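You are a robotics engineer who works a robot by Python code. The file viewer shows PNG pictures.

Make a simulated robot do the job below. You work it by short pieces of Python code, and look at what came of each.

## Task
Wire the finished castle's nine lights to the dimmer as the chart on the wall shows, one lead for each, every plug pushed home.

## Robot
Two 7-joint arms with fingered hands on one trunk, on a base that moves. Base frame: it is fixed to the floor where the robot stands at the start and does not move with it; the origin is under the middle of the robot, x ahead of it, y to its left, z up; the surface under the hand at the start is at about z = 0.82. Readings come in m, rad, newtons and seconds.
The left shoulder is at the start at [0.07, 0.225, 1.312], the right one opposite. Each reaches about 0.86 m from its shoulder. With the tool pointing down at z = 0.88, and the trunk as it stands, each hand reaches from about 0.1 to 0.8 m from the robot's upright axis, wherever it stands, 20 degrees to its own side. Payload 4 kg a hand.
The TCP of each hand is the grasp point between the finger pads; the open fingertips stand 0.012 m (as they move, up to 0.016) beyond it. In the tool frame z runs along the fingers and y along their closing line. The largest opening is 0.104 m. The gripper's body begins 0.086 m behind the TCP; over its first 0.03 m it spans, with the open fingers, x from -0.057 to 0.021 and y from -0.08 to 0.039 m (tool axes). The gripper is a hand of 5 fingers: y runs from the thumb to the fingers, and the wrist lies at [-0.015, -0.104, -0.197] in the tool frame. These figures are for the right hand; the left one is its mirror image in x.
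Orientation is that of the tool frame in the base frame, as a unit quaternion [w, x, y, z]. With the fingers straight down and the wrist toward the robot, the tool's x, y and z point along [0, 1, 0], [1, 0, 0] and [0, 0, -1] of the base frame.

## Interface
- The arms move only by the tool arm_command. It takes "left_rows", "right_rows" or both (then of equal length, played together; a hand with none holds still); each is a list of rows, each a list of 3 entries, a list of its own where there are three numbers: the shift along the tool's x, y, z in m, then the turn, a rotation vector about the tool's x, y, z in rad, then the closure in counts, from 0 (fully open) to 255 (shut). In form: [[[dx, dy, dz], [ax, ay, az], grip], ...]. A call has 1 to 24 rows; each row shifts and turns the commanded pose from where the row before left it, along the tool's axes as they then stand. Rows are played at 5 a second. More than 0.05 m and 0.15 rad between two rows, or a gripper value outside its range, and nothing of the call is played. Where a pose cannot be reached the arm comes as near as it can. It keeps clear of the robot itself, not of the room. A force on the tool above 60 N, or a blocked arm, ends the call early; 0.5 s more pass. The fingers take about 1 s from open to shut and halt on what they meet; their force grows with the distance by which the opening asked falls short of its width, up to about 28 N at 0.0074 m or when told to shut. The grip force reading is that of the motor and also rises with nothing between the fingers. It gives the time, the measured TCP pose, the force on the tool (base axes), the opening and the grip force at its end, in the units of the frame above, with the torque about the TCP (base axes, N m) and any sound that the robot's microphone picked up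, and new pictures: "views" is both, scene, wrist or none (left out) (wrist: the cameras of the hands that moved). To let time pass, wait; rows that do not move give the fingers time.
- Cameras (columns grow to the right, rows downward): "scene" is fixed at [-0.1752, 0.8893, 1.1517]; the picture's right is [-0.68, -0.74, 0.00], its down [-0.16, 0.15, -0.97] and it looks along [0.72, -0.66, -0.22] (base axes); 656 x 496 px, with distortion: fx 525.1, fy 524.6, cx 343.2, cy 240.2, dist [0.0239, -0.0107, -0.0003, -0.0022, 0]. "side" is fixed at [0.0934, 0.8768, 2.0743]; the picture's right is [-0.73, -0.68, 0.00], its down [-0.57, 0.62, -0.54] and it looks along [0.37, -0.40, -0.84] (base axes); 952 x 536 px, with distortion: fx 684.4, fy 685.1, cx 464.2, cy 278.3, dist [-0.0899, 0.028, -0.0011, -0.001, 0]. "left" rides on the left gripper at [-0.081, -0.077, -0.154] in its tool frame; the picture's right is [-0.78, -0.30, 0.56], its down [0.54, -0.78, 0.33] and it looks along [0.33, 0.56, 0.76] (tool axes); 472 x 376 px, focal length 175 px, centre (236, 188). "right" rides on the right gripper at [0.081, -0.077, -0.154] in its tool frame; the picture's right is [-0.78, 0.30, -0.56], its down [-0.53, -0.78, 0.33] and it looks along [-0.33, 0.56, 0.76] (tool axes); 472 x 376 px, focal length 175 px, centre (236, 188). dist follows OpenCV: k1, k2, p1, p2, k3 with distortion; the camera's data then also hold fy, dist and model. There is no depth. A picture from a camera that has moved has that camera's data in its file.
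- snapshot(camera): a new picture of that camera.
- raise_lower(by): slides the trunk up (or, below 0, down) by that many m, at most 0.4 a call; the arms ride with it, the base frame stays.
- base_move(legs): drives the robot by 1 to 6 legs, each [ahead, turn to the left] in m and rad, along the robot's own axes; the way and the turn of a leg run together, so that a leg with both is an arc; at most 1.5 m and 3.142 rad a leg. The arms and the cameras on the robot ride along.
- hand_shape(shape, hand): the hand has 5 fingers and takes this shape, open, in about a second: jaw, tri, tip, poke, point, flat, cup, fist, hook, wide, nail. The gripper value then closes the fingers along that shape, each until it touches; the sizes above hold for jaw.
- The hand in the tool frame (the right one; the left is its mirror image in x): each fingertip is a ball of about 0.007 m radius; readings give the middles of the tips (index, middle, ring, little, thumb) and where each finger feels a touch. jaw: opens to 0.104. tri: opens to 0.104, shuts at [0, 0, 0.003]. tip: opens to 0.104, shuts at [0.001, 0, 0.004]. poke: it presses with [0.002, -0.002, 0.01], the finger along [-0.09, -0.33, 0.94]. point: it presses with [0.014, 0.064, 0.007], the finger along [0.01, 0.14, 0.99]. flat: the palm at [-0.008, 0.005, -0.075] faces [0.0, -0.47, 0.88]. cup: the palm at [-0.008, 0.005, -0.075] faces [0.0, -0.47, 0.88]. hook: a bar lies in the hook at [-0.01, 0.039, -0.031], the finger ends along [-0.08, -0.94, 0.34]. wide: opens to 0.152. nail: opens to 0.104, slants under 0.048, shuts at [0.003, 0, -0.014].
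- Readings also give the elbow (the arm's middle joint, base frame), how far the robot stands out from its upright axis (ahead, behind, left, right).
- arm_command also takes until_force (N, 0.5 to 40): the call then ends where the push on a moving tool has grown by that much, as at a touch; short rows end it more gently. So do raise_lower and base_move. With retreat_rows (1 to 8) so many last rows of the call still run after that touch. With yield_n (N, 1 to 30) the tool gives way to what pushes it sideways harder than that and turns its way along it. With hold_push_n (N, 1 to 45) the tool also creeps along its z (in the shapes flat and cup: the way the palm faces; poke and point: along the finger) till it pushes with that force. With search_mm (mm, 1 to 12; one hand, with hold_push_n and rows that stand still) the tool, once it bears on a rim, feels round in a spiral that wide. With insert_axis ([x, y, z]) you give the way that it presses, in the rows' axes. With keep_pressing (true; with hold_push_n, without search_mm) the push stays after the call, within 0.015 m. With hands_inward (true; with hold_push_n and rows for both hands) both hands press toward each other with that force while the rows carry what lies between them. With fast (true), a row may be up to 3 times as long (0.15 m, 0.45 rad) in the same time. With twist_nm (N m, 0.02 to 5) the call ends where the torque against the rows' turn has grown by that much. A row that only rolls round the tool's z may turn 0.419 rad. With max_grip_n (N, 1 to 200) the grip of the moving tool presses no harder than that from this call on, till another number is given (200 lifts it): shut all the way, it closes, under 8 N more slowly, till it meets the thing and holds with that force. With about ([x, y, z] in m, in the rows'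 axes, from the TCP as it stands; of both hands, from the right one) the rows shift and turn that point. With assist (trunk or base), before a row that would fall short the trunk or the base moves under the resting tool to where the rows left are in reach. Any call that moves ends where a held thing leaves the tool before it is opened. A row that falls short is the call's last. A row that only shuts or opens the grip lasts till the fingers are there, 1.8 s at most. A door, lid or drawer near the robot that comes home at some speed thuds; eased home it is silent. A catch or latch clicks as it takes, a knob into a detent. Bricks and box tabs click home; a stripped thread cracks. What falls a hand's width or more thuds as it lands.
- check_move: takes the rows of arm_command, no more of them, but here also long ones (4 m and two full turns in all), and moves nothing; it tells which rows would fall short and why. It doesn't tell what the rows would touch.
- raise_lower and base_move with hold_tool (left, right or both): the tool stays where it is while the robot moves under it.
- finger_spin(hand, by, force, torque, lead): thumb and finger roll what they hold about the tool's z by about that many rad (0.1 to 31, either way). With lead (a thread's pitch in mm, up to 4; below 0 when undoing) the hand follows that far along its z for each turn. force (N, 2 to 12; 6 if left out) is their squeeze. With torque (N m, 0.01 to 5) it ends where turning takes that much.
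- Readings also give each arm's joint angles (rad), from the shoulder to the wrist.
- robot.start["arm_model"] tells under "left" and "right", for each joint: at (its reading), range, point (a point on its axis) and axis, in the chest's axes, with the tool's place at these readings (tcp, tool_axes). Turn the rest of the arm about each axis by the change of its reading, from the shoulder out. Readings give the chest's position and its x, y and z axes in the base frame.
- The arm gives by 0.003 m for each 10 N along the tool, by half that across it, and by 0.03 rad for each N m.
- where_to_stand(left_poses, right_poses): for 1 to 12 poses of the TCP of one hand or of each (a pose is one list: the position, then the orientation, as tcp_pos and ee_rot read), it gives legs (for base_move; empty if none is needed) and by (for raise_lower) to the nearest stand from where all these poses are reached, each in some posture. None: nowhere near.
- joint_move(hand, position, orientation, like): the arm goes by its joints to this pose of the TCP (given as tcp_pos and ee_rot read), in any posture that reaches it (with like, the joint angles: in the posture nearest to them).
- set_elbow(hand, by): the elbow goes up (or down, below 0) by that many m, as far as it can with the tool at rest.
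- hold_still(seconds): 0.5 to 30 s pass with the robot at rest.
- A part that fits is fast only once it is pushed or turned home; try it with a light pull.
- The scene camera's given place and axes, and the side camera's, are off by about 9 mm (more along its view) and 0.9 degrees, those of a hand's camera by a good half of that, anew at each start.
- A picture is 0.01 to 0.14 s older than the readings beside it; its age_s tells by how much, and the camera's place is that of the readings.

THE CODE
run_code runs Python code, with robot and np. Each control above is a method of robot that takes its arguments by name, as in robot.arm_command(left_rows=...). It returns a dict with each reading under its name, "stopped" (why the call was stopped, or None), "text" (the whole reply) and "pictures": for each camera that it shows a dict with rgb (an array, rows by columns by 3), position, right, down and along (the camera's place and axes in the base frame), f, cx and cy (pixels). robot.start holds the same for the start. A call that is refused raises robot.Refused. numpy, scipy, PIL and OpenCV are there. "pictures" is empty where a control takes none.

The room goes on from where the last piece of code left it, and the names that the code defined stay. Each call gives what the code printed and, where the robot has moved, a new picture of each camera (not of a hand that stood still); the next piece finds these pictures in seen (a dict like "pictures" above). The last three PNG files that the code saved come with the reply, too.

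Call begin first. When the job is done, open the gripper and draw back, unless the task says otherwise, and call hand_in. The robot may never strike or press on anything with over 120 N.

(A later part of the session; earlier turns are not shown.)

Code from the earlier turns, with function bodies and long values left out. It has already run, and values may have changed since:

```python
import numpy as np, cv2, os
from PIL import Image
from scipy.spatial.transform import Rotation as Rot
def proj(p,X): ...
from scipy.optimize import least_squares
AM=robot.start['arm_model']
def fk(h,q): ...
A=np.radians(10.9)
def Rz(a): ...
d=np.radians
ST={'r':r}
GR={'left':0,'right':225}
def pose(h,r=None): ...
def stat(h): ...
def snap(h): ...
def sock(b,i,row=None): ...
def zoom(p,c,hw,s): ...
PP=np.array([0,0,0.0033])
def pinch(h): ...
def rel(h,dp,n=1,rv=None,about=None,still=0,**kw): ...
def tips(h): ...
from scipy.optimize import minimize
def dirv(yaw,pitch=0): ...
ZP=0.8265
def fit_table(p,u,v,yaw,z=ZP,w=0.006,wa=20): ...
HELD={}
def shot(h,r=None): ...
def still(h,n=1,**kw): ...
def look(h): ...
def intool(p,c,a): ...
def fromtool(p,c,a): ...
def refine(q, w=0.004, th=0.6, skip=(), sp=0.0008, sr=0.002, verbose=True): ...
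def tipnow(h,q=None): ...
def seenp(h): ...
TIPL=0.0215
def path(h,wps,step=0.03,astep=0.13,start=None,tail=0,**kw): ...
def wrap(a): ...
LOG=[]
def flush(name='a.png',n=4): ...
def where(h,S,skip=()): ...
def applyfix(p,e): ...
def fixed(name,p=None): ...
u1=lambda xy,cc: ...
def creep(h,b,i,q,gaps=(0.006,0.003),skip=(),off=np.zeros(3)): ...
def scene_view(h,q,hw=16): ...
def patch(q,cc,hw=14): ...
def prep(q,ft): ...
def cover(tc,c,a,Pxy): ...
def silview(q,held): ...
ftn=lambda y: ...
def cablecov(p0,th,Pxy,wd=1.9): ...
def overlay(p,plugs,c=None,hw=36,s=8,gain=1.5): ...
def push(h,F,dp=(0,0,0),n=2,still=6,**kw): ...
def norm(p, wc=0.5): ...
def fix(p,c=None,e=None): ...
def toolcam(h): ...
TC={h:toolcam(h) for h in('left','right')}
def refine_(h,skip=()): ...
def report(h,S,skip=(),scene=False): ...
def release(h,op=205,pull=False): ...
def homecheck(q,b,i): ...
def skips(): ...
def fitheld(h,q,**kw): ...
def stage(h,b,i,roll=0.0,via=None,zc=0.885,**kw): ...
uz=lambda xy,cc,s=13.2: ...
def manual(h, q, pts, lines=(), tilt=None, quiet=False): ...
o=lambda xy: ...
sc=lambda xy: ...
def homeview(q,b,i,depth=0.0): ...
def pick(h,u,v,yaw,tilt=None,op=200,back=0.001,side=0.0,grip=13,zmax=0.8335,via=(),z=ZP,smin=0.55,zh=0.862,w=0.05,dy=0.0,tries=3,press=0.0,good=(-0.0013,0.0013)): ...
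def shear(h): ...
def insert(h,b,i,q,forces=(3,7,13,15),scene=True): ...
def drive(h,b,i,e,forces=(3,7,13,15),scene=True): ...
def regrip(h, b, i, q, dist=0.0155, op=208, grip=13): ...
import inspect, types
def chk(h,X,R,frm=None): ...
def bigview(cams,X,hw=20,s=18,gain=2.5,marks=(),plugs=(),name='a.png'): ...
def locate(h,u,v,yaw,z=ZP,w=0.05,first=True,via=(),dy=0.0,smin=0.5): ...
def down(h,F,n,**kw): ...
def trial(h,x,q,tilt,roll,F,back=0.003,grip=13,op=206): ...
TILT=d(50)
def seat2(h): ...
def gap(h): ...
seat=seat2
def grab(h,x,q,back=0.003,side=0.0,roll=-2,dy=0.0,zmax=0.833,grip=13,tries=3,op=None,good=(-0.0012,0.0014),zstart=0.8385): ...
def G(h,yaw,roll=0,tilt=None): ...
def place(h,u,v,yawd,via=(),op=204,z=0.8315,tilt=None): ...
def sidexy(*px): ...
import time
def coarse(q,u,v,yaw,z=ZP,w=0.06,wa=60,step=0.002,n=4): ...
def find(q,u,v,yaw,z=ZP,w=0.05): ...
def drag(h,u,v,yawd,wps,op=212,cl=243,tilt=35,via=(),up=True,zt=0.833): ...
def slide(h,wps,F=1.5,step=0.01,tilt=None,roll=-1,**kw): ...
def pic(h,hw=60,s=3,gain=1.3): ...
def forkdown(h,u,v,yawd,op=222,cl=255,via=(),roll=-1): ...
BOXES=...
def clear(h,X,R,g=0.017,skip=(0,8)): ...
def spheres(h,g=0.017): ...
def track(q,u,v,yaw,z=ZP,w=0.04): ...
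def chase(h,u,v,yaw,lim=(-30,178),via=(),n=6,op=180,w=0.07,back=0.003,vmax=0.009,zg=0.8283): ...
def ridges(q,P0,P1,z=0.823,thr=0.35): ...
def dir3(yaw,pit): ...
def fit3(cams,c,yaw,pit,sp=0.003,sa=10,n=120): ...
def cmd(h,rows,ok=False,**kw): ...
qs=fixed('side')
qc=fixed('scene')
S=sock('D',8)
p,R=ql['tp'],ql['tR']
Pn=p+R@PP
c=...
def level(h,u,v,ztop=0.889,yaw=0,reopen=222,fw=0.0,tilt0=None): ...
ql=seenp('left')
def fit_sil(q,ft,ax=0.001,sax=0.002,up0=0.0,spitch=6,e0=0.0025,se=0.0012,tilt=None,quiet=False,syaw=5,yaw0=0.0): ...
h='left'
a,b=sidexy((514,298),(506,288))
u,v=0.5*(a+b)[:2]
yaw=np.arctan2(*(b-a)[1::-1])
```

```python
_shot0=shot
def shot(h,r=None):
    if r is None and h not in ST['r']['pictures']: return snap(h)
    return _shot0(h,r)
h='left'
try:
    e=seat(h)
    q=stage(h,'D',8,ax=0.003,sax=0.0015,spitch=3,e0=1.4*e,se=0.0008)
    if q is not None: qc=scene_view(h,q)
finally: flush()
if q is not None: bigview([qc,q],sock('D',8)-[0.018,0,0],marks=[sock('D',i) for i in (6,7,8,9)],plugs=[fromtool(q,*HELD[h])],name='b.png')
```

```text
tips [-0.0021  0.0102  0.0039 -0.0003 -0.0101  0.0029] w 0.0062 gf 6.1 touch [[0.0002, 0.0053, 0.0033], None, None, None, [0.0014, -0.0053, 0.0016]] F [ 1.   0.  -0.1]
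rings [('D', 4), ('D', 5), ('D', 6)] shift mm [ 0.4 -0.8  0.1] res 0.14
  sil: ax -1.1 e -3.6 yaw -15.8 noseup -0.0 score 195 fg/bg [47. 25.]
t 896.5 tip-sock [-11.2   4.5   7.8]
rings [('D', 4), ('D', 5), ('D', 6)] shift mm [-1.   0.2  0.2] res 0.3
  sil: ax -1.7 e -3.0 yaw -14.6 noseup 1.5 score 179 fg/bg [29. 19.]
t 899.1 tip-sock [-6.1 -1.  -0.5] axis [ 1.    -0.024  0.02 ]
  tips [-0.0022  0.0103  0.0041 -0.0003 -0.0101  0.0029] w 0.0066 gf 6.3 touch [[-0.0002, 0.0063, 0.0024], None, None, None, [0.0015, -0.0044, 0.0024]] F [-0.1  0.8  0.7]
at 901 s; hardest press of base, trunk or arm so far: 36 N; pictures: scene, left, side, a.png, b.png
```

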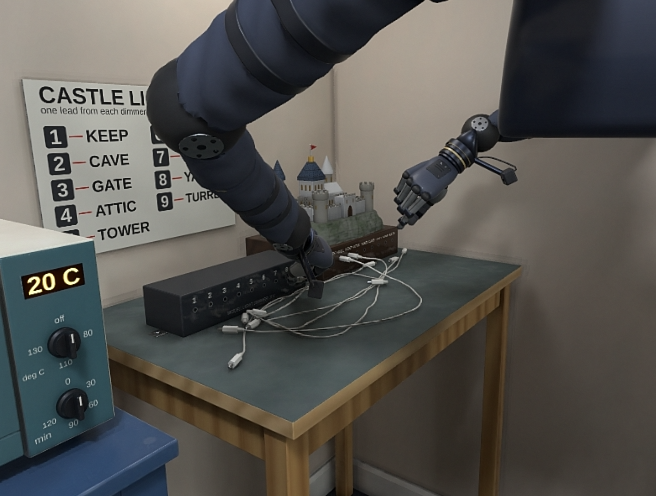

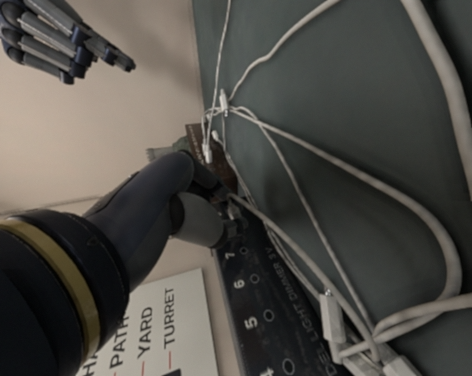

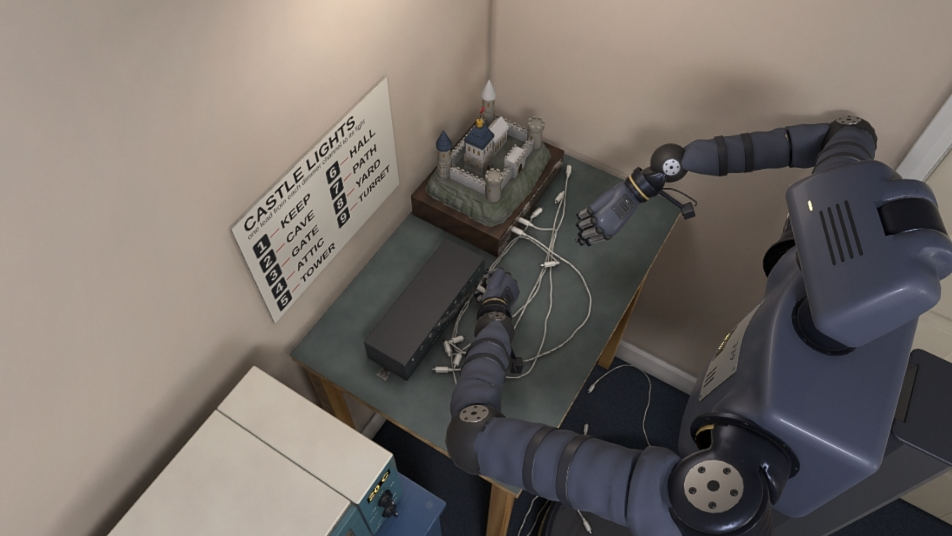

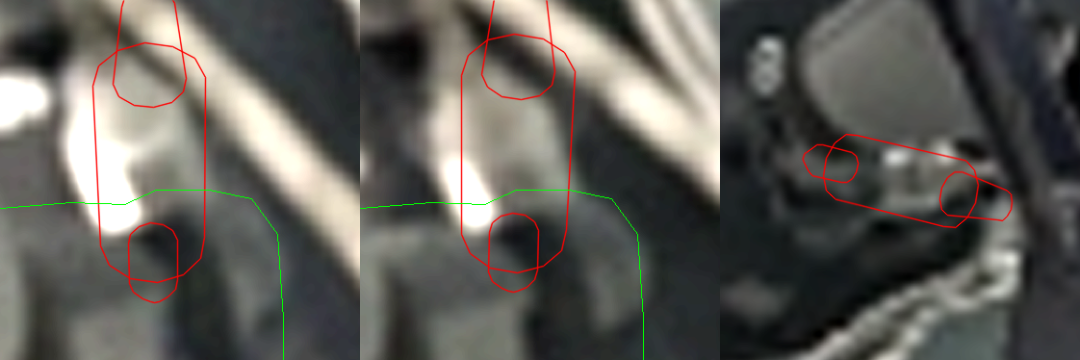

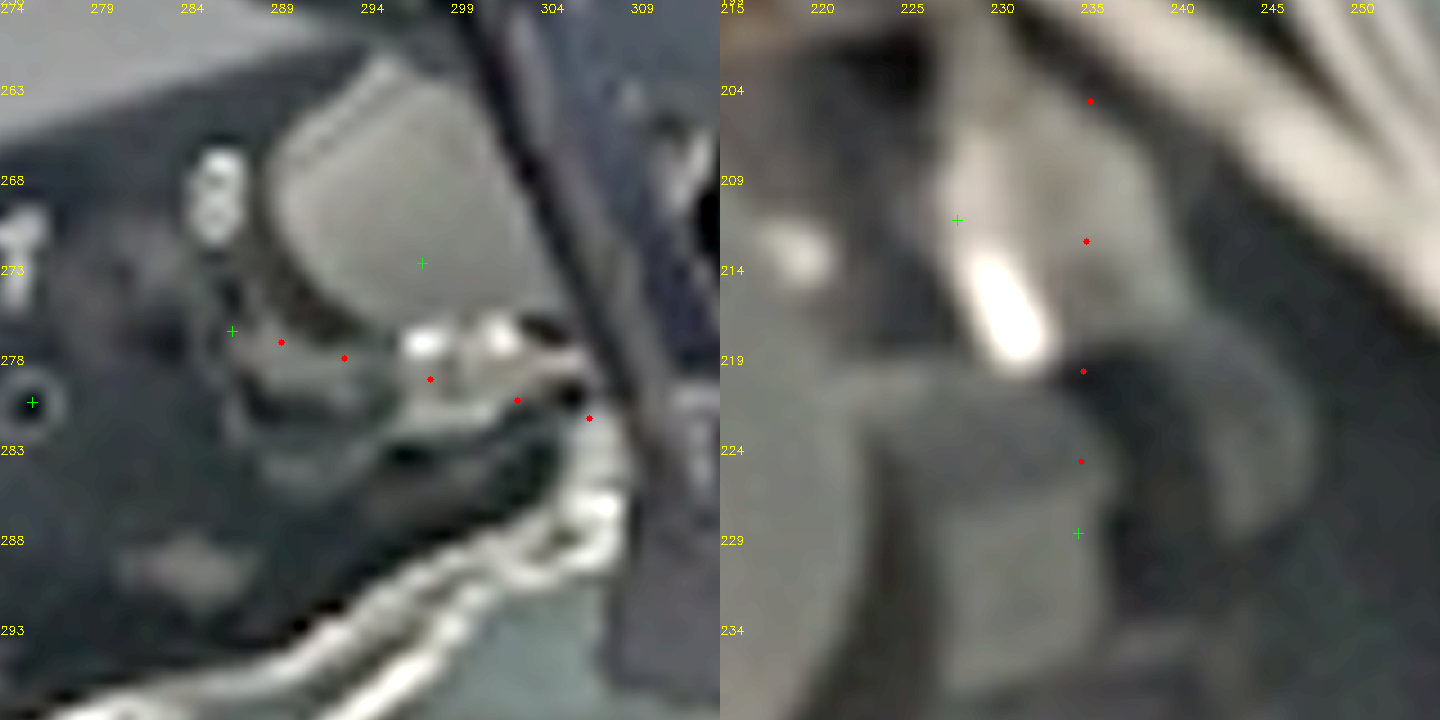

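```python
h='left'; S=sock('D',8); ql=refine(seenp('left'),skip=skips()+[('D',8)],sp=0.0006,sr=0.001); qc=fixed('scene'); qs=fixed('side')
hd,s=fit_sil(ql,ST['r']['left_fingertips'],ax=0.002,sax=0.002,up0=-15,spitch=8,e0=-0.002,se=0.001,yaw0=-5); LOG.append(silview(ql,hd)); HELD[h]=hd; print(np.round((tipnow(h,ql)-S)*1000,1))
c,a=manual(h,ql,[(ql,(228.7,201),-0.0223,1.0),(ql,(232.9,209.5),-0.0123,0.7),(qc,(301,278.3),-0.0123,0.8),(qc,(305,277.6),-0.0223,1.2)],lines=[(ql,(227.2,212)),(ql,(239.6,212)),(qc,(298,282))])
print(np.round((tipnow(h,ql)-S)*1000,1))
for cam in (qc,qs,ql): LOG.append(overlay(cam,[(c,a)],hw=20,s=9,gain=1.8))
flush()
```

```text
rings [('D', 4), ('D', 5), ('D', 6)] shift mm [-0.5 -0.3  0.3] res 0.24
  sil: ax -5.2 e -2.9 yaw -18.9 noseup -14.8 score 199 fg/bg [26. 17.]
[-8.4  1.1 -5. ]
manual: c-pinch [0.2 0.5 1.9] yaw/pitch [  3.3 -20.8] res [-0.1  1.8 -1.1 -1.  -0.4 -0.6 -0.4 -0.8  1.7 -1.   1.7 -1. ]
[-4.1  2.6 -8.8]
at 901 s; hardest press of base, trunk or arm so far: 36 N; pictures: a.png
```

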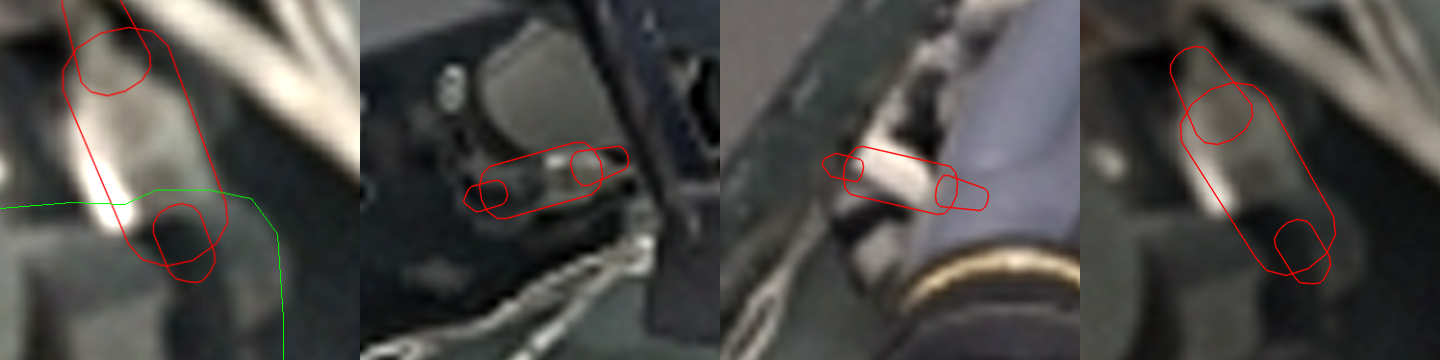

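```python
h='left'
try:
    rel(h,(-0.008,0,0),n=1,still=5,max_grip_n=20,ok=True,views='wrist'); tips(h); pic(h,20,9,2.2); print(seat(h),gap(h))
    rel(h,(0,0.02,0),n=2,still=2,ok=True,views='wrist'); tips(h); pic(h,20,9,2.2)
    rel(h,(-0.01,-0.06,0),n=4,still=2,ok=True,views='wrist'); tips(h); pic(h,20,9,2.2)
    rel(h,(0.01,0.04,0),n=3,still=2,ok=True,views='wrist'); tips(h); pic(h,20,9,2.2); print(seat(h),gap(h))
finally: flush()
```

```text
tips [-0.0022  0.0075  0.0032  0.     -0.0118  0.0027] w 0.0057 gf 9.4 touch [[0.0, 0.0059, 0.003], None, None, None, [0.0001, -0.006, 0.0021]] F [ 0.1 -0.  -0.6]
-0.0011380661534614407 0.019299999999999998
  tips [-0.0022  0.0075  0.0032  0.     -0.0118  0.0027] w 0.0057 gf 9.0 touch [[0.0001, 0.0049, 0.0028], None, None, None, [0.0006, -0.0059, 0.0031]] F [ 0.2 -1.2  0.8]
  tips [-0.0022  0.0075  0.0032  0.     -0.0118  0.0027] w 0.0057 gf 9.2 touch [[0.0001, 0.0048, 0.0026], None, None, None, [0.0011, -0.0059, 0.0018]] F [ 0.3 -0.1  0.6]
  tips [-0.0022  0.0075  0.0032  0.     -0.0118  0.0027] w 0.0057 gf 8.7 touch [[0.0003, 0.0049, 0.0024], None, None, None, [0.0015, -0.0057, 0.0016]] F [-0.2  0.4 -0.6]
-0.0021427371154401683 0.019299999999999998
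at 913 s; hardest press of base, trunk or arm so far: 36 N; pictures: scene, left, side, a.png
```

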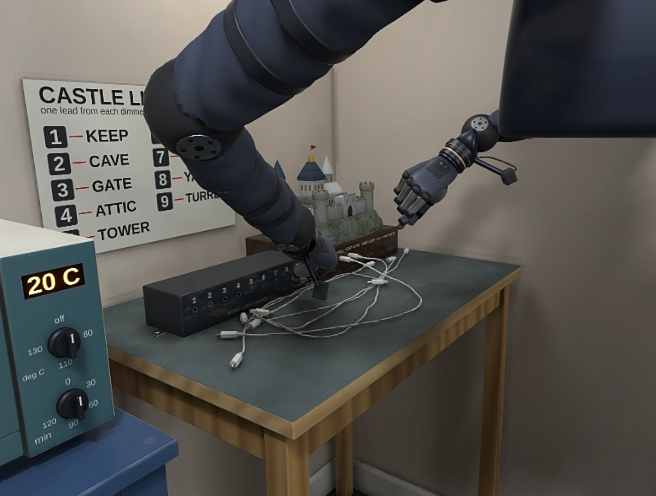

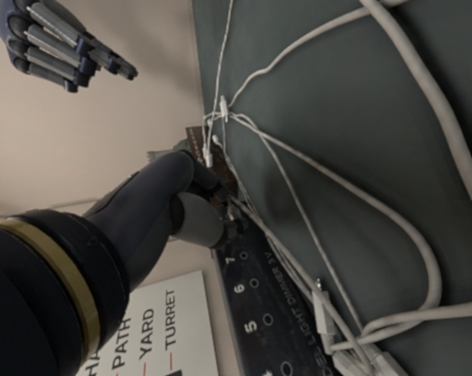

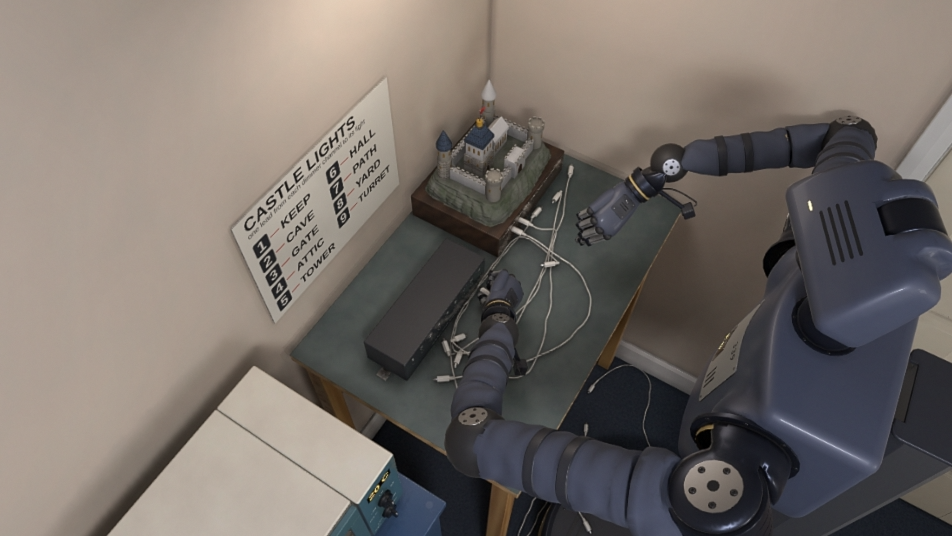

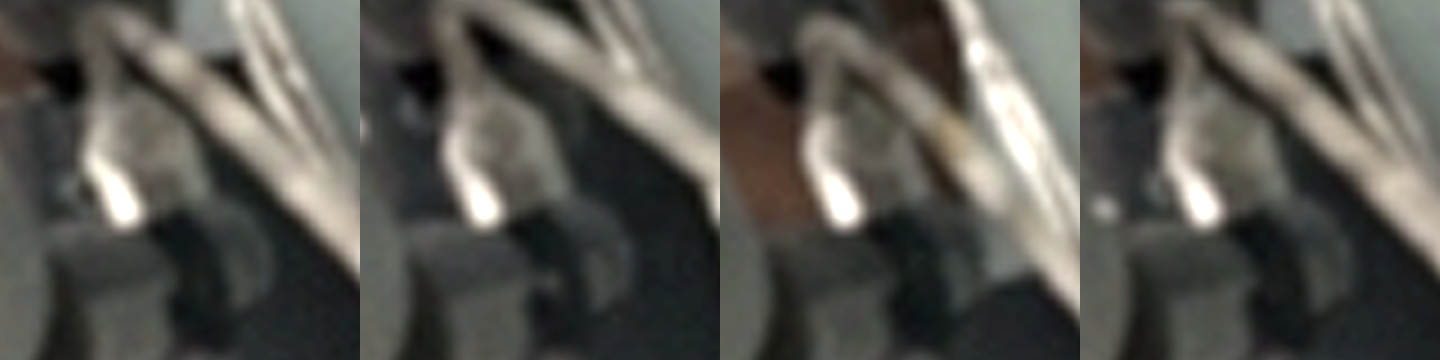

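```python
print({k:(v if k!='rgb' else None) for k,v in TC['right'].items()})
def tochest(p,R):
    r=ST['r']; Rc=np.array(r['chest axes']); pc=np.array(r['chest position']); return Rc@(RTB@p-pc),Rc@RTB@R
RTB=Rz(A) if abs(A)<1 else Rz(d(A))
p,R=pose('right'); pc_,Rc_=tochest(p,R); print(pc_,fk('right',ST['r']['right_joint angles'])[0])
def ik_near(h,p,R,q0=None):
    pc,Rc=tochest(p,R); lim=np.array(AM[h]['range']); q0=np.clip(np.array(ST['r'][h+'_joint angles']) if q0 is None else q0,lim[:,0]+.06,lim[:,1]-.06)
    def f(q):
        a,b,_=fk(h,q); return np.r_[a-pc,0.2*Rot.from_matrix(b@Rc.T).as_rotvec(),0.002*(q-q0)]
    s=least_squares(f,q0,bounds=(lim[:,0]+.05,lim[:,1]-.05),max_nfev=30); r=ST['r']
    pts=[RTB.T@(np.array(r['chest axes']).T@x+np.array(r['chest position'])) for x in fk(h,s.x)[2]]
    return s.x,np.linalg.norm(s.fun[:6]),pts
def armsph(h,p,R,g=0.012):
    S=spheres(h,g); return np.c_[p+S[:,:3]@R.T,S[:,3]]
def boxclear(Sp,boxes):
    return min((np.linalg.norm(np.maximum(np.maximum(np.array(lo)-Sp[:,:3],Sp[:,:3]-np.array(hi)),0),axis=1)-Sp[:,3]).min() for lo,hi in boxes)
OBST=list(BOXES.values())+[((0.353,-0.3,0.7),(0.95,0.51,0.86)),((0.69,-0.23,0.8),(0.9,0.05,1.12))]
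def obs_poses(ho,T,other,n=40000,az=(15,45),el=(10,32),seed=0,marg=0.045):
    rng=np.random.default_rng(seed); tc=TC[ho]; s=-1 if ho=='right' else 1; out=[]
    Rs=Rot.random(n,random_state=seed).as_matrix(); a=np.radians(rng.uniform(*az,n)); e=np.radians(rng.uniform(*el,n)); L=rng.uniform(0.10,0.30,n)
    dv=np.stack([-np.sin(a)*np.cos(e),s*np.cos(a)*np.cos(e),np.sin(e)],1); C=T+dv*L[:,None]
    Pt=C-Rs@tc['position']; Tt=np.einsum('nji,nj->ni',Rs,T-Pt); uv=proj(tc,Tt); ok=(uv[:,0]>35)&(uv[:,0]<437)&(uv[:,1]>35)&(uv[:,1]<341)&(Rs[:,2,2]<0.3)
    S0=spheres(ho,0.012); S0=np.r_[S0,[[s*0.015,-0.03,-0.125,0.038]]]
    for i in np.nonzero(ok)[0]:
        w=Tt[i]-tc['position']; w/=np.linalg.norm(w); rel_=S0[:,:3]-tc['position']; t=np.clip(rel_@w,0,L[i])
        if (np.linalg.norm(rel_-t[:,None]*w,axis=1)-S0[:,3]-0.15*t).min()<0.004: continue
        Sp=armsph(ho,Pt[i],Rs[i])
        if boxclear(Sp,OBST)<0.012: continue
        if (np.linalg.norm(Sp[:,None,:3]-other[None,:,:3],axis=2)-Sp[:,None,3]-other[None,:,3]).min()<marg: continue
        ct=w@tc['along']; out.append((L[i]*ct**1.5/175*1000,Pt[i],Rs[i],np.degrees(a[i]),np.degrees(e[i]),L[i],uv[i]))
    return sorted(out,key=lambda o:o[0])
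S=sock('D',8); Rl=G('left',0); oth=armsph('left',S-[0.026,0,0]-Rl@PP,Rl)
t0=time.time(); OP=obs_poses('right',S,oth); print(len(OP),time.time()-t0); good=[]
for o in OP[:60]:
    qj,err,pts=ik_near('right',o[1],o[2])
    if err<0.002: good.append(o); print('res %.2f az %.0f el %.0f L %.2f'%(o[0],o[3],o[4],o[5]),np.round(o[6]),'tcp',np.round(o[1],3),'z',np.round(o[2][:,2],2),'x',np.round(o[2][:,0],2),'elb',np.round(pts[3],2),'q',np.round(qj,1))
    if len(good)>9: break
```

```text
{'f': 174.9, 'cx': 236.0, 'cy': 188.0, 'position': array([ 0.0791, -0.0828, -0.16  ]), 'right': array([-0.774 ,  0.2976, -0.5588]), 'down': array([-0.5388, -0.7732,  0.3345]), 'along': array([-0.3325,  0.56  ,  0.7588])}
[ 0.4389 -0.3159 -0.3574] [ 0.4394 -0.3164 -0.3582]
68 0.499664306640625
res 0.47 az 28 el 25 L 0.14 [ 76. 127.] tcp [0.737 0.202 0.983] z [ 0.86  0.46 -0.22] x [-0.33  0.19 -0.92] elb [0.3  0.   1.04] q [ 0.5  0.3 -0.2  1.   2.  -1.  -2.8]
res 0.49 az 25 el 24 L 0.18 [42. 73.] tcp [0.713 0.152 1.03 ] z [ 0.9   0.43 -0.02] x [-0.13  0.24 -0.96] elb [ 0.27 -0.01  1.03] q [ 0.4  0.3 -0.1  1.2  2.  -1.1 -3. ]
res 0.60 az 44 el 32 L 0.21 [ 37. 277.] tcp [0.654 0.199 1.024] z [ 0.66  0.66 -0.35] x [-0.61  0.21 -0.76] elb [ 0.27 -0.05  1.04] q [ 0.4  0.4 -0.3  1.3  2.1 -1.1 -2.4]
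res 0.62 az 25 el 19 L 0.19 [ 48. 213.] tcp [0.682 0.162 1.01 ] z [ 0.63  0.76 -0.16] x [-0.54  0.28 -0.79] elb [ 0.32 -0.02  1.07] q [ 0.6  0.3 -0.2  0.8  2.2 -1.5 -2.7]
res 0.63 az 38 el 24 L 0.18 [ 79. 136.] tcp [0.718 0.149 0.994] z [ 0.92  0.31 -0.26] x [-0.35  0.32 -0.88] elb [ 0.25 -0.03  1.03] q [ 0.3  0.4 -0.2  1.3  2.  -0.8 -2.6]
res 0.66 az 44 el 13 L 0.20 [ 54. 209.] tcp [0.685 0.112 0.995] z [ 0.86  0.48 -0.15] x [-0.46  0.65 -0.6 ] elb [ 0.24 -0.    1.02] q [ 0.3  0.3  0.   1.1  2.3 -1.2 -2.6]
res 0.66 az 31 el 30 L 0.20 [ 65. 117.] tcp [0.68  0.178 1.028] z [ 0.86  0.49 -0.11] x [-0.13  0.01 -0.99] elb [ 0.26 -0.06  1.04] q [ 0.4  0.5 -0.3  1.4  2.  -1.  -2.9]
res 0.66 az 36 el 12 L 0.20 [ 60. 152.] tcp [0.669 0.131 1.012] z [0.88 0.47 0.01] x [-0.2   0.39 -0.9 ] elb [ 0.24 -0.01  1.02] q [ 0.3  0.3  0.   1.2  2.2 -1.2 -3. ]
res 0.71 az 43 el 24 L 0.25 [51. 78.] tcp [0.668 0.087 1.051] z [ 0.99  0.1  -0.08] x [-0.11  0.29 -0.95] elb [ 0.17 -0.05  1.02] q [ 0.1  0.4 -0.   1.7  2.  -0.6 -2.7]
res 0.76 az 38 el 22 L 0.23 [ 56. 192.] tcp [0.644 0.154 1.024] z [ 0.81  0.57 -0.15] x [-0.32  0.2  -0.93] elb [ 0.23 -0.06  1.03] q [ 0.3  0.5 -0.2  1.4  2.1 -1.1 -2.7]
at 913 s; hardest press of base, trunk or arm so far: 36 N; pictures: none, as the robot has not moved
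```

```python
def obs_target(ho,S,hd=38,roll=12,tilt=80,off=(-0.075,-0.15,0.068)):
    s=1 if ho=='right' else -1; R=G(ho,s*hd,roll,tilt); C=S+np.array(off)*[1,s,1]; p=C-R@TC[ho]['position']; return p,R
p1,R1=obs_target('right',S); Sp=armsph('right',p1,R1); pl,Rl=pose('left'); oth=armsph('left',pl,Rl)
print(p1,proj(TC['right'],R1.T@(S-p1)),boxclear(Sp,OBST),(np.linalg.norm(Sp[:,None,:3]-oth[None,:,:3],axis=2)-Sp[:,None,3]-oth[None,:,3]).min(),ik_near('right',p1,R1)[:2])
GR['right']=255
path('right',[((0.52,0.03,1.02),G('right',15,6,65)),((0.60,0.11,1.03),R1),(p1+R1@PP,R1,0.02)],tail=1,views='wrist',max_grip_n=5); stat('right')
qo=fix(shot('right')); Image.fromarray(cv2.resize(np.clip(qo['rgb']*1.5,0,255).astype(np.uint8),None,fx=2,fy=2,interpolation=cv2.INTER_CUBIC)).save('b.png')
bigview([qo],S-[0.02,0,0],hw=55,s=8,gain=2,marks=[sock('D',i) for i in (7,8,9)]+[pinch('left')])
```

```text
[0.6649 0.2069 0.9609] [145.8023 159.7659] 0.06118005355748971 -0.004187720521797975 (array([ 0.357 ,  0.3176, -0.1857,  1.3687,  1.5777, -1.1992, -2.952 ]), np.float64(0.00773001119159038))
right p [0.664  0.2033 0.9632] F [-4.1 -3.8  8.9] w 0.0001 gf 4.5 elb [0.263 0.002 1.022] q [ 0.36  0.27 -0.1   1.35  1.54 -1.28 -2.98]
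at 923 s; hardest press of base, trunk or arm so far: 36 N; pictures: scene, right, left, side, b.png, a.png
```

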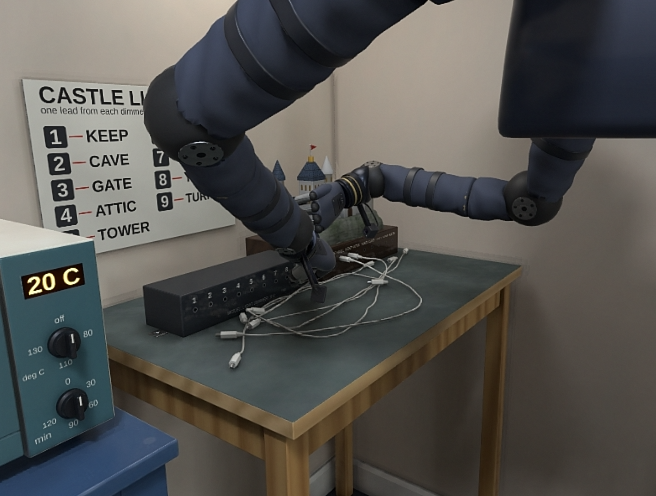

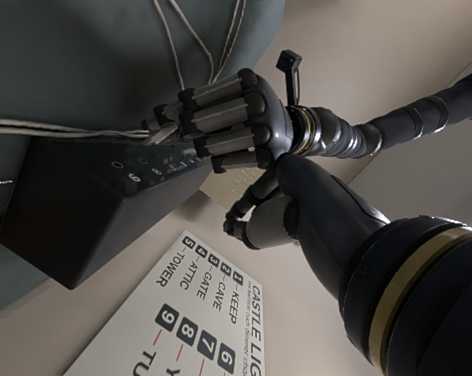

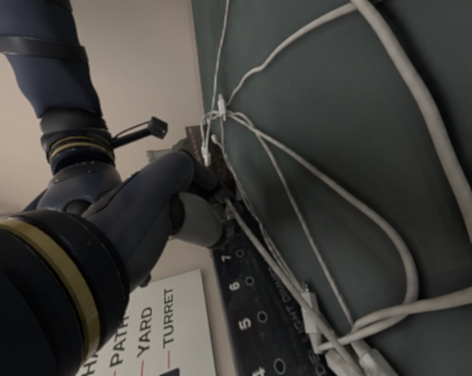

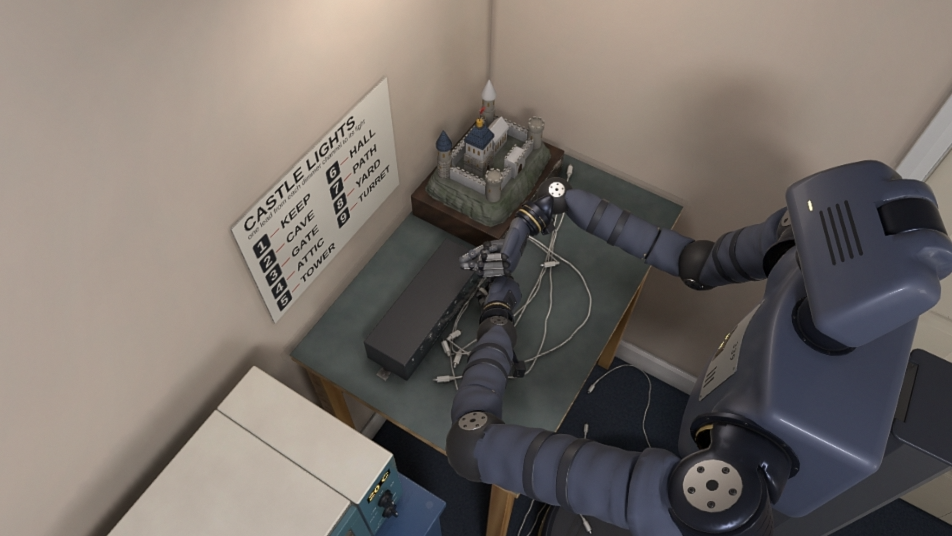

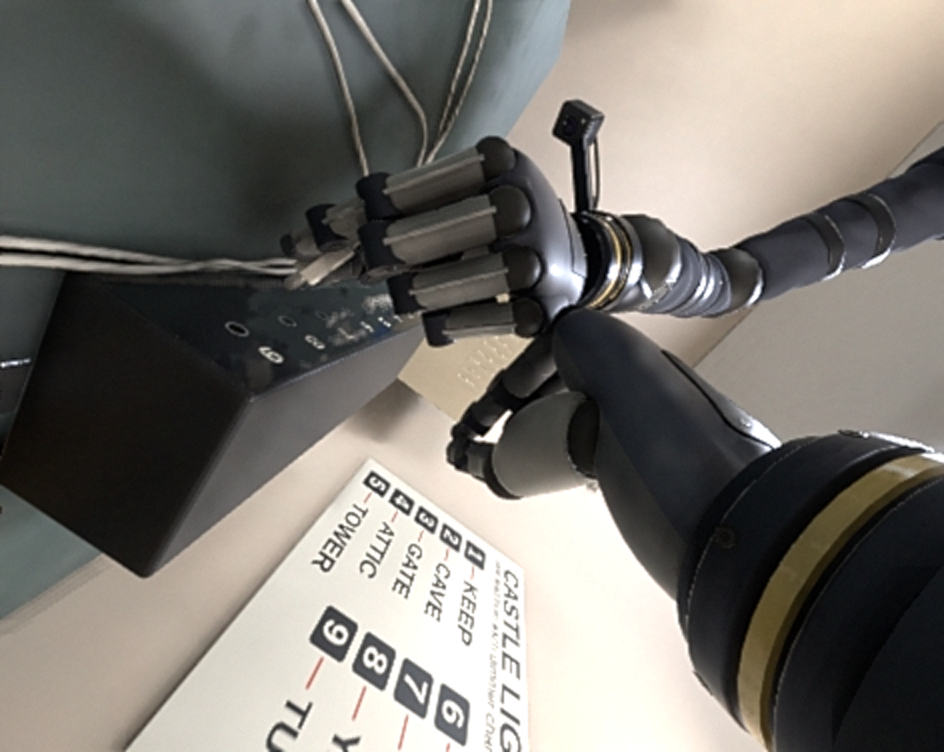

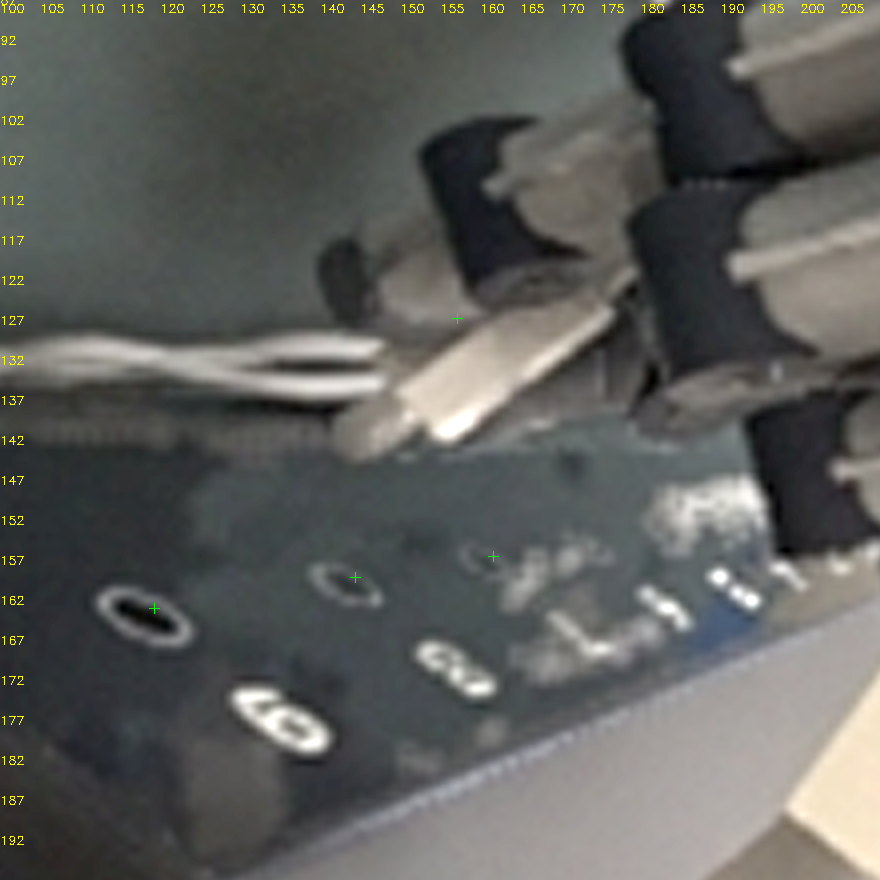

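```python
def handgap(h,p,R):
    o='left' if h=='right' else 'right'; Sp=armsph(h,p,R); oth=armsph(o,*pose(o))
    return (np.linalg.norm(Sp[:,None,:3]-oth[None,:,:3],axis=2)-Sp[:,None,3]-oth[None,:,3]).min()
o=good[3]; p1,R1=o[1],o[2]; print(handgap('right',p1,R1),boxclear(armsph('right',p1,R1),OBST)); assert handgap('right',p1,R1)>0.03
X=pinch('right'); path('right',[(X+[0,-0.015,0.035],None,0.015),(p1+R1@PP,R1,0.02)],tail=1,views='wrist'); stat('right'); stat('left'); tips('left')
qo=fix(shot('right')); ql=refine(look('left'),skip=skips()+[('D',8)],sp=0.0006,sr=0.001)
bigview([qo],S-[0.02,0,0],hw=45,s=10,gain=2,marks=[sock('D',i) for i in (7,8,9)]+[pinch('left')])
```

```text
0.08156264914655101 0.012453589663170707
right p [0.682  0.1638 1.0074] F [-0.4 -1.  -1.1] w 0.0001 gf 4.6 elb [0.325 0.014 1.059] q [ 0.59  0.24  0.06  0.79  1.96 -1.63 -2.69]
left p [0.6267 0.1805 0.8588] F [ 0.9 -0.9  0. ] w 0.0 gf 20.2 elb [0.42  0.559 1.163] q [ 1.13  0.12 -1.96  1.2  -0.28 -0.16  0.54]
  tips [-0.0022  0.0017  0.0032  0.0055 -0.0031  0.003 ] w 0.0 gf 20.2 touch None F [ 0.9 -0.9  0. ]
rings [('D', 4), ('D', 5), ('D', 6)] shift mm [-0.4 -0.3  0.6] res 0.15
at 932 s; hardest press of base, trunk or arm so far: 36 N; pictures: scene, right, left, side, a.png
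```

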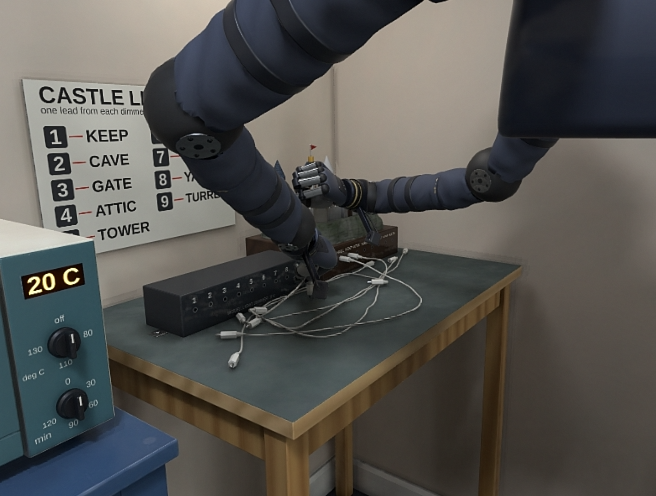

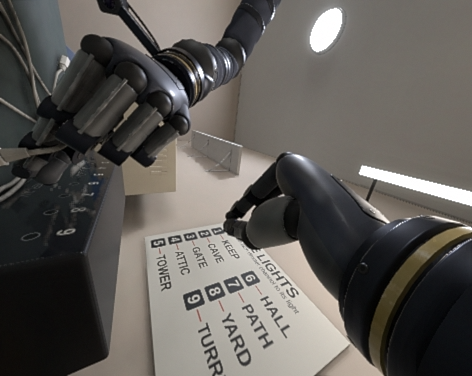

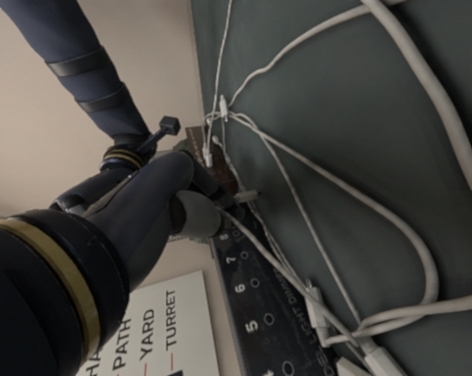

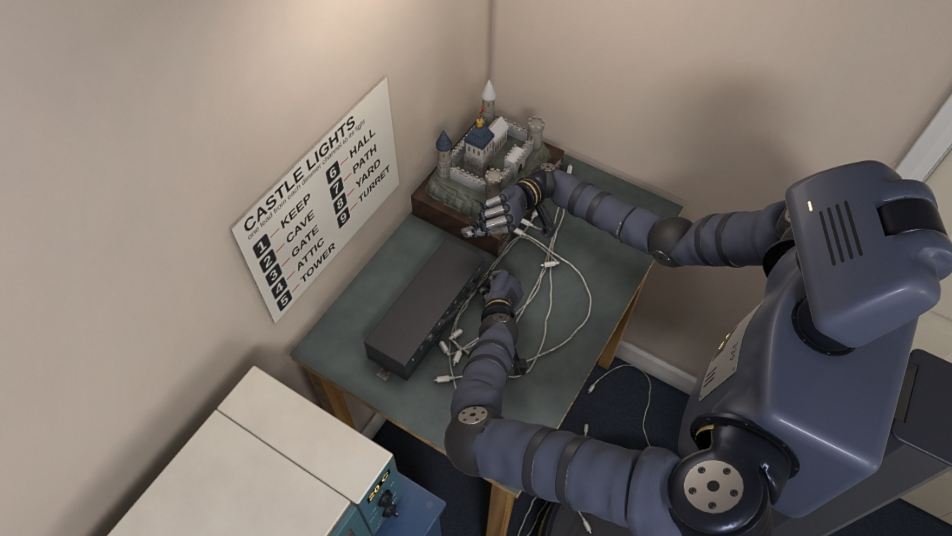

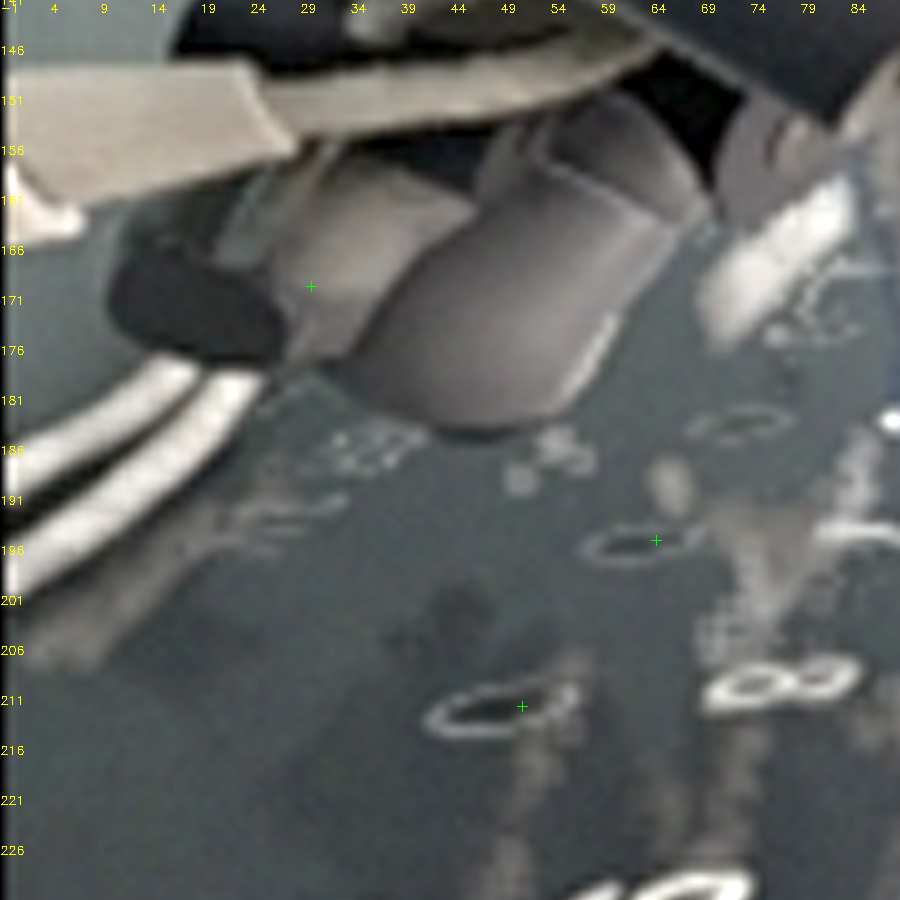

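```python
h='left'
path(h,[((0.59,0.16,0.86),G(h,-10,0,45),0.015),((0.585,0.155,0.838),G(h,-10,0,35),0.01)])
GR[h]=170; still(h,2,ok=True)
path(h,[((0.575,0.17,0.85),G(h,-10,0,15),0.008),((0.56,0.21,0.89),G(h,0,0,5),0.015)],tail=1,views='wrist'); tips(h)
r=robot.hand_shape(shape='nail',hand='left'); ST['r']=r
for g in (190,215,230):
    GR[h]=g; still(h,3,ok=True,max_grip_n=13); tips(h)
print(ST['r']['left_fingertips'])
qo=look('right'); ql=look('left'); p,R=pose(h)
Image.fromarray(np.hstack([cv2.resize(np.clip(x['rgb']*1.5,0,255).astype(np.uint8),None,fx=2,fy=2,interpolation=cv2.INTER_CUBIC) for x in (ql,qo)])).save('b.png')
```

```text
tips [-0.0002  0.0246  0.0044  0.0004 -0.0252  0.0034] w 0.0353 gf 0.0 touch None F [0.8 0.4 0.4]
  tips [-0.0018  0.0187 -0.0133 -0.0025 -0.0212 -0.0153] w 0.0265 gf 0.0 touch None F [-0.8 -0.4 -0.3]
  tips [-0.0029  0.0161 -0.0137 -0.0033 -0.0165 -0.0138] w 0.017 gf 0.0 touch None F [-1.3 -0.  -0.2]
  tips [-0.0028  0.0135 -0.0129 -0.0021 -0.0127 -0.0148] w 0.0104 gf 0.1 touch None F [ 0.1 -0.4  0.4]
[[-0.0028, 0.0135, -0.0129], [0.009, -0.0036, -0.0476], [0.0249, -0.007, -0.0549], [0.0355, -0.0086, -0.0621], [-0.0021, -0.0127, -0.0148]]
at 952 s; hardest press of base, trunk or arm so far: 36 N; pictures: scene, left, side, b.png
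```

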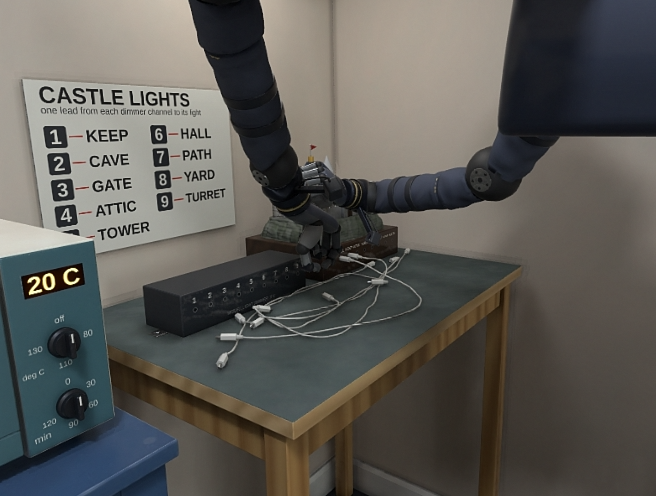

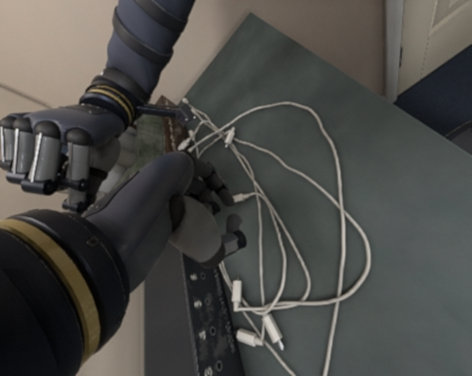

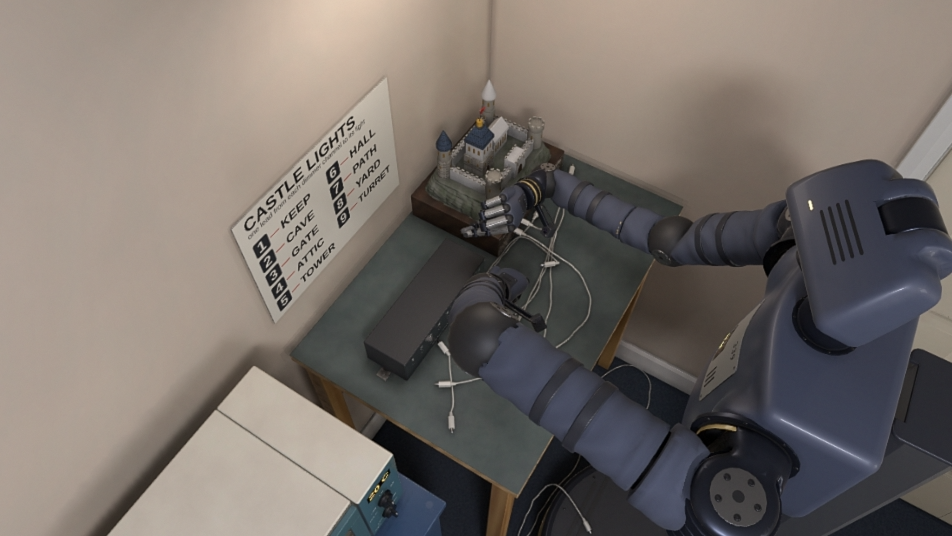

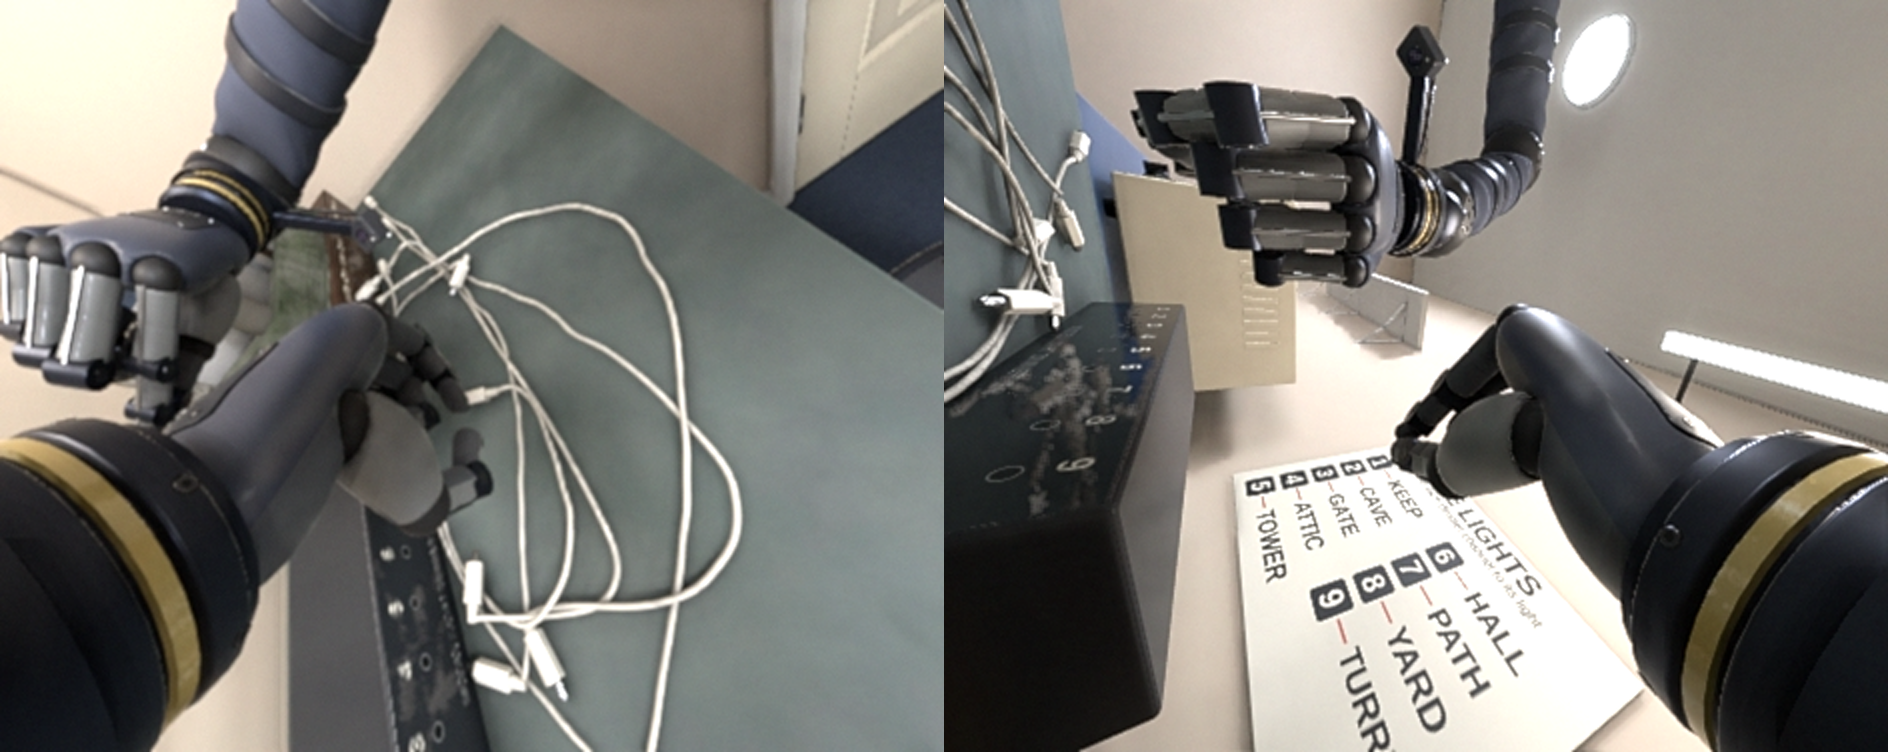

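```python
PPT=PP.copy(); PPN=np.array([-0.0025,-0.0003,-0.014]); print(PPT)
def usepp(h,shape):
    PP[:]=PPT if shape=='tip' else PPN*[1 if h=='left' else -1,1,1]
usepp('right','tip'); X=pinch('right'); path('right',[(X+[-0.05,-0.10,0.0],None)])
h='left'; usepp(h,'nail'); GR[h]=195
try:
    path(h,[((0.585,0.15,0.865),G(h,0,0,10))],tail=1,views='wrist'); q=fix(shot(h))
    x,s=track(q,0.595,0.14,0,w=0.03); print(x,np.degrees(x[2]),s); LOG.append(overlay(q,[(np.r_[x[:2],ZP],dirv(x[2]))],hw=45,s=4))
    if s>0.5:
        R=G(h,np.degrees(x[2]),0,0); X=np.r_[x[:2],0]-dirv(x[2])*0.002
        path(h,[(X+[0,0,0.845],R,0.01)],start=(q['tp'],q['tR']),tail=1,views='wrist'); q=fix(shot(h)); x2,s=fit_table(q,*x,w=0.004,wa=10); print(x2,s); LOG.append(overlay(q,[(np.r_[x2[:2],ZP],dirv(x2[2]))],hw=45,s=4))
        if s>0.5: x=x2
        R=G(h,np.degrees(x[2]),0,0); X=np.r_[x[:2],0]-dirv(x[2])*0.002
        path(h,[(X+[0,0,0.838],R,0.005),(X+[0,0,0.822],R,0.003)],start=(q['tp'],q['tR']),until_force=3,ok=True,views='wrist'); print(pinch(h)); tips(h); pic(h,30,6,1.5)
        GR[h]=255; down(h,3,5,max_grip_n=5,views='wrist'); print(pinch(h)); tips(h); pic(h,30,6,1.5)
        rel(h,(0,0,0.024),n=3,still=2,ok=True,views='wrist'); tips(h); pic(h,30,6,1.5)
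        still(h,5,max_grip_n=14,ok=True,views='wrist'); tips(h); pic(h,30,6,1.5)
        qo=look('right'); LOG.append(np.clip(zoom(qo,proj(qo,pinch(h)),45,4)[0]*1.5,0,255).astype(np.uint8))
finally: flush()
```

```text
[0.     0.     0.0033]
[ 0.5883  0.1508 -0.3455] -19.79461749467755 0.8246340709089903
  !! left hand out of reach, approached as far as the arm can: row 3 (row 3: the arm is stretched; short by 0.007 m and 0.105 rad)
[ 0.587   0.1492 -0.4059] 0.8070038600574705
  !! left hand out of reach, approached as far as the arm can: row 1 (row 1: the arm is stretched; short by 0.005 m and 0.052 rad)
[0.5866 0.1511 0.8511]
  tips [-0.0018  0.0207 -0.0143 -0.0024 -0.0198 -0.0144] w 0.0246 gf 0.1 touch None F [ 0.2  0.6 -0.4]
  !! left hand out of reach, approached as far as the arm can: row 4 (row 4: the arm would meet the robot's body; short by 0.0 m and 0.0 rad)
[0.5853 0.1507 0.8451]
  tips [-0.0041  0.0024 -0.0145 -0.0032 -0.0077 -0.0151] w 0.0002 gf 4.4 touch None F [ 0.   0.2 -0.6]
  tips [-0.0041  0.0024 -0.0145 -0.0032 -0.0077 -0.0151] w 0.0002 gf 4.4 touch None F [0.7 0.6 0.5]
  tips [-0.0041  0.0024 -0.0145 -0.0033 -0.0072 -0.0147] w 0.0002 gf 13.7 touch None F [ 0.2 -0.6 -1. ]
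at 971 s; hardest press of base, trunk or arm so far: 36 N; pictures: scene, right, left, side, a.png
```

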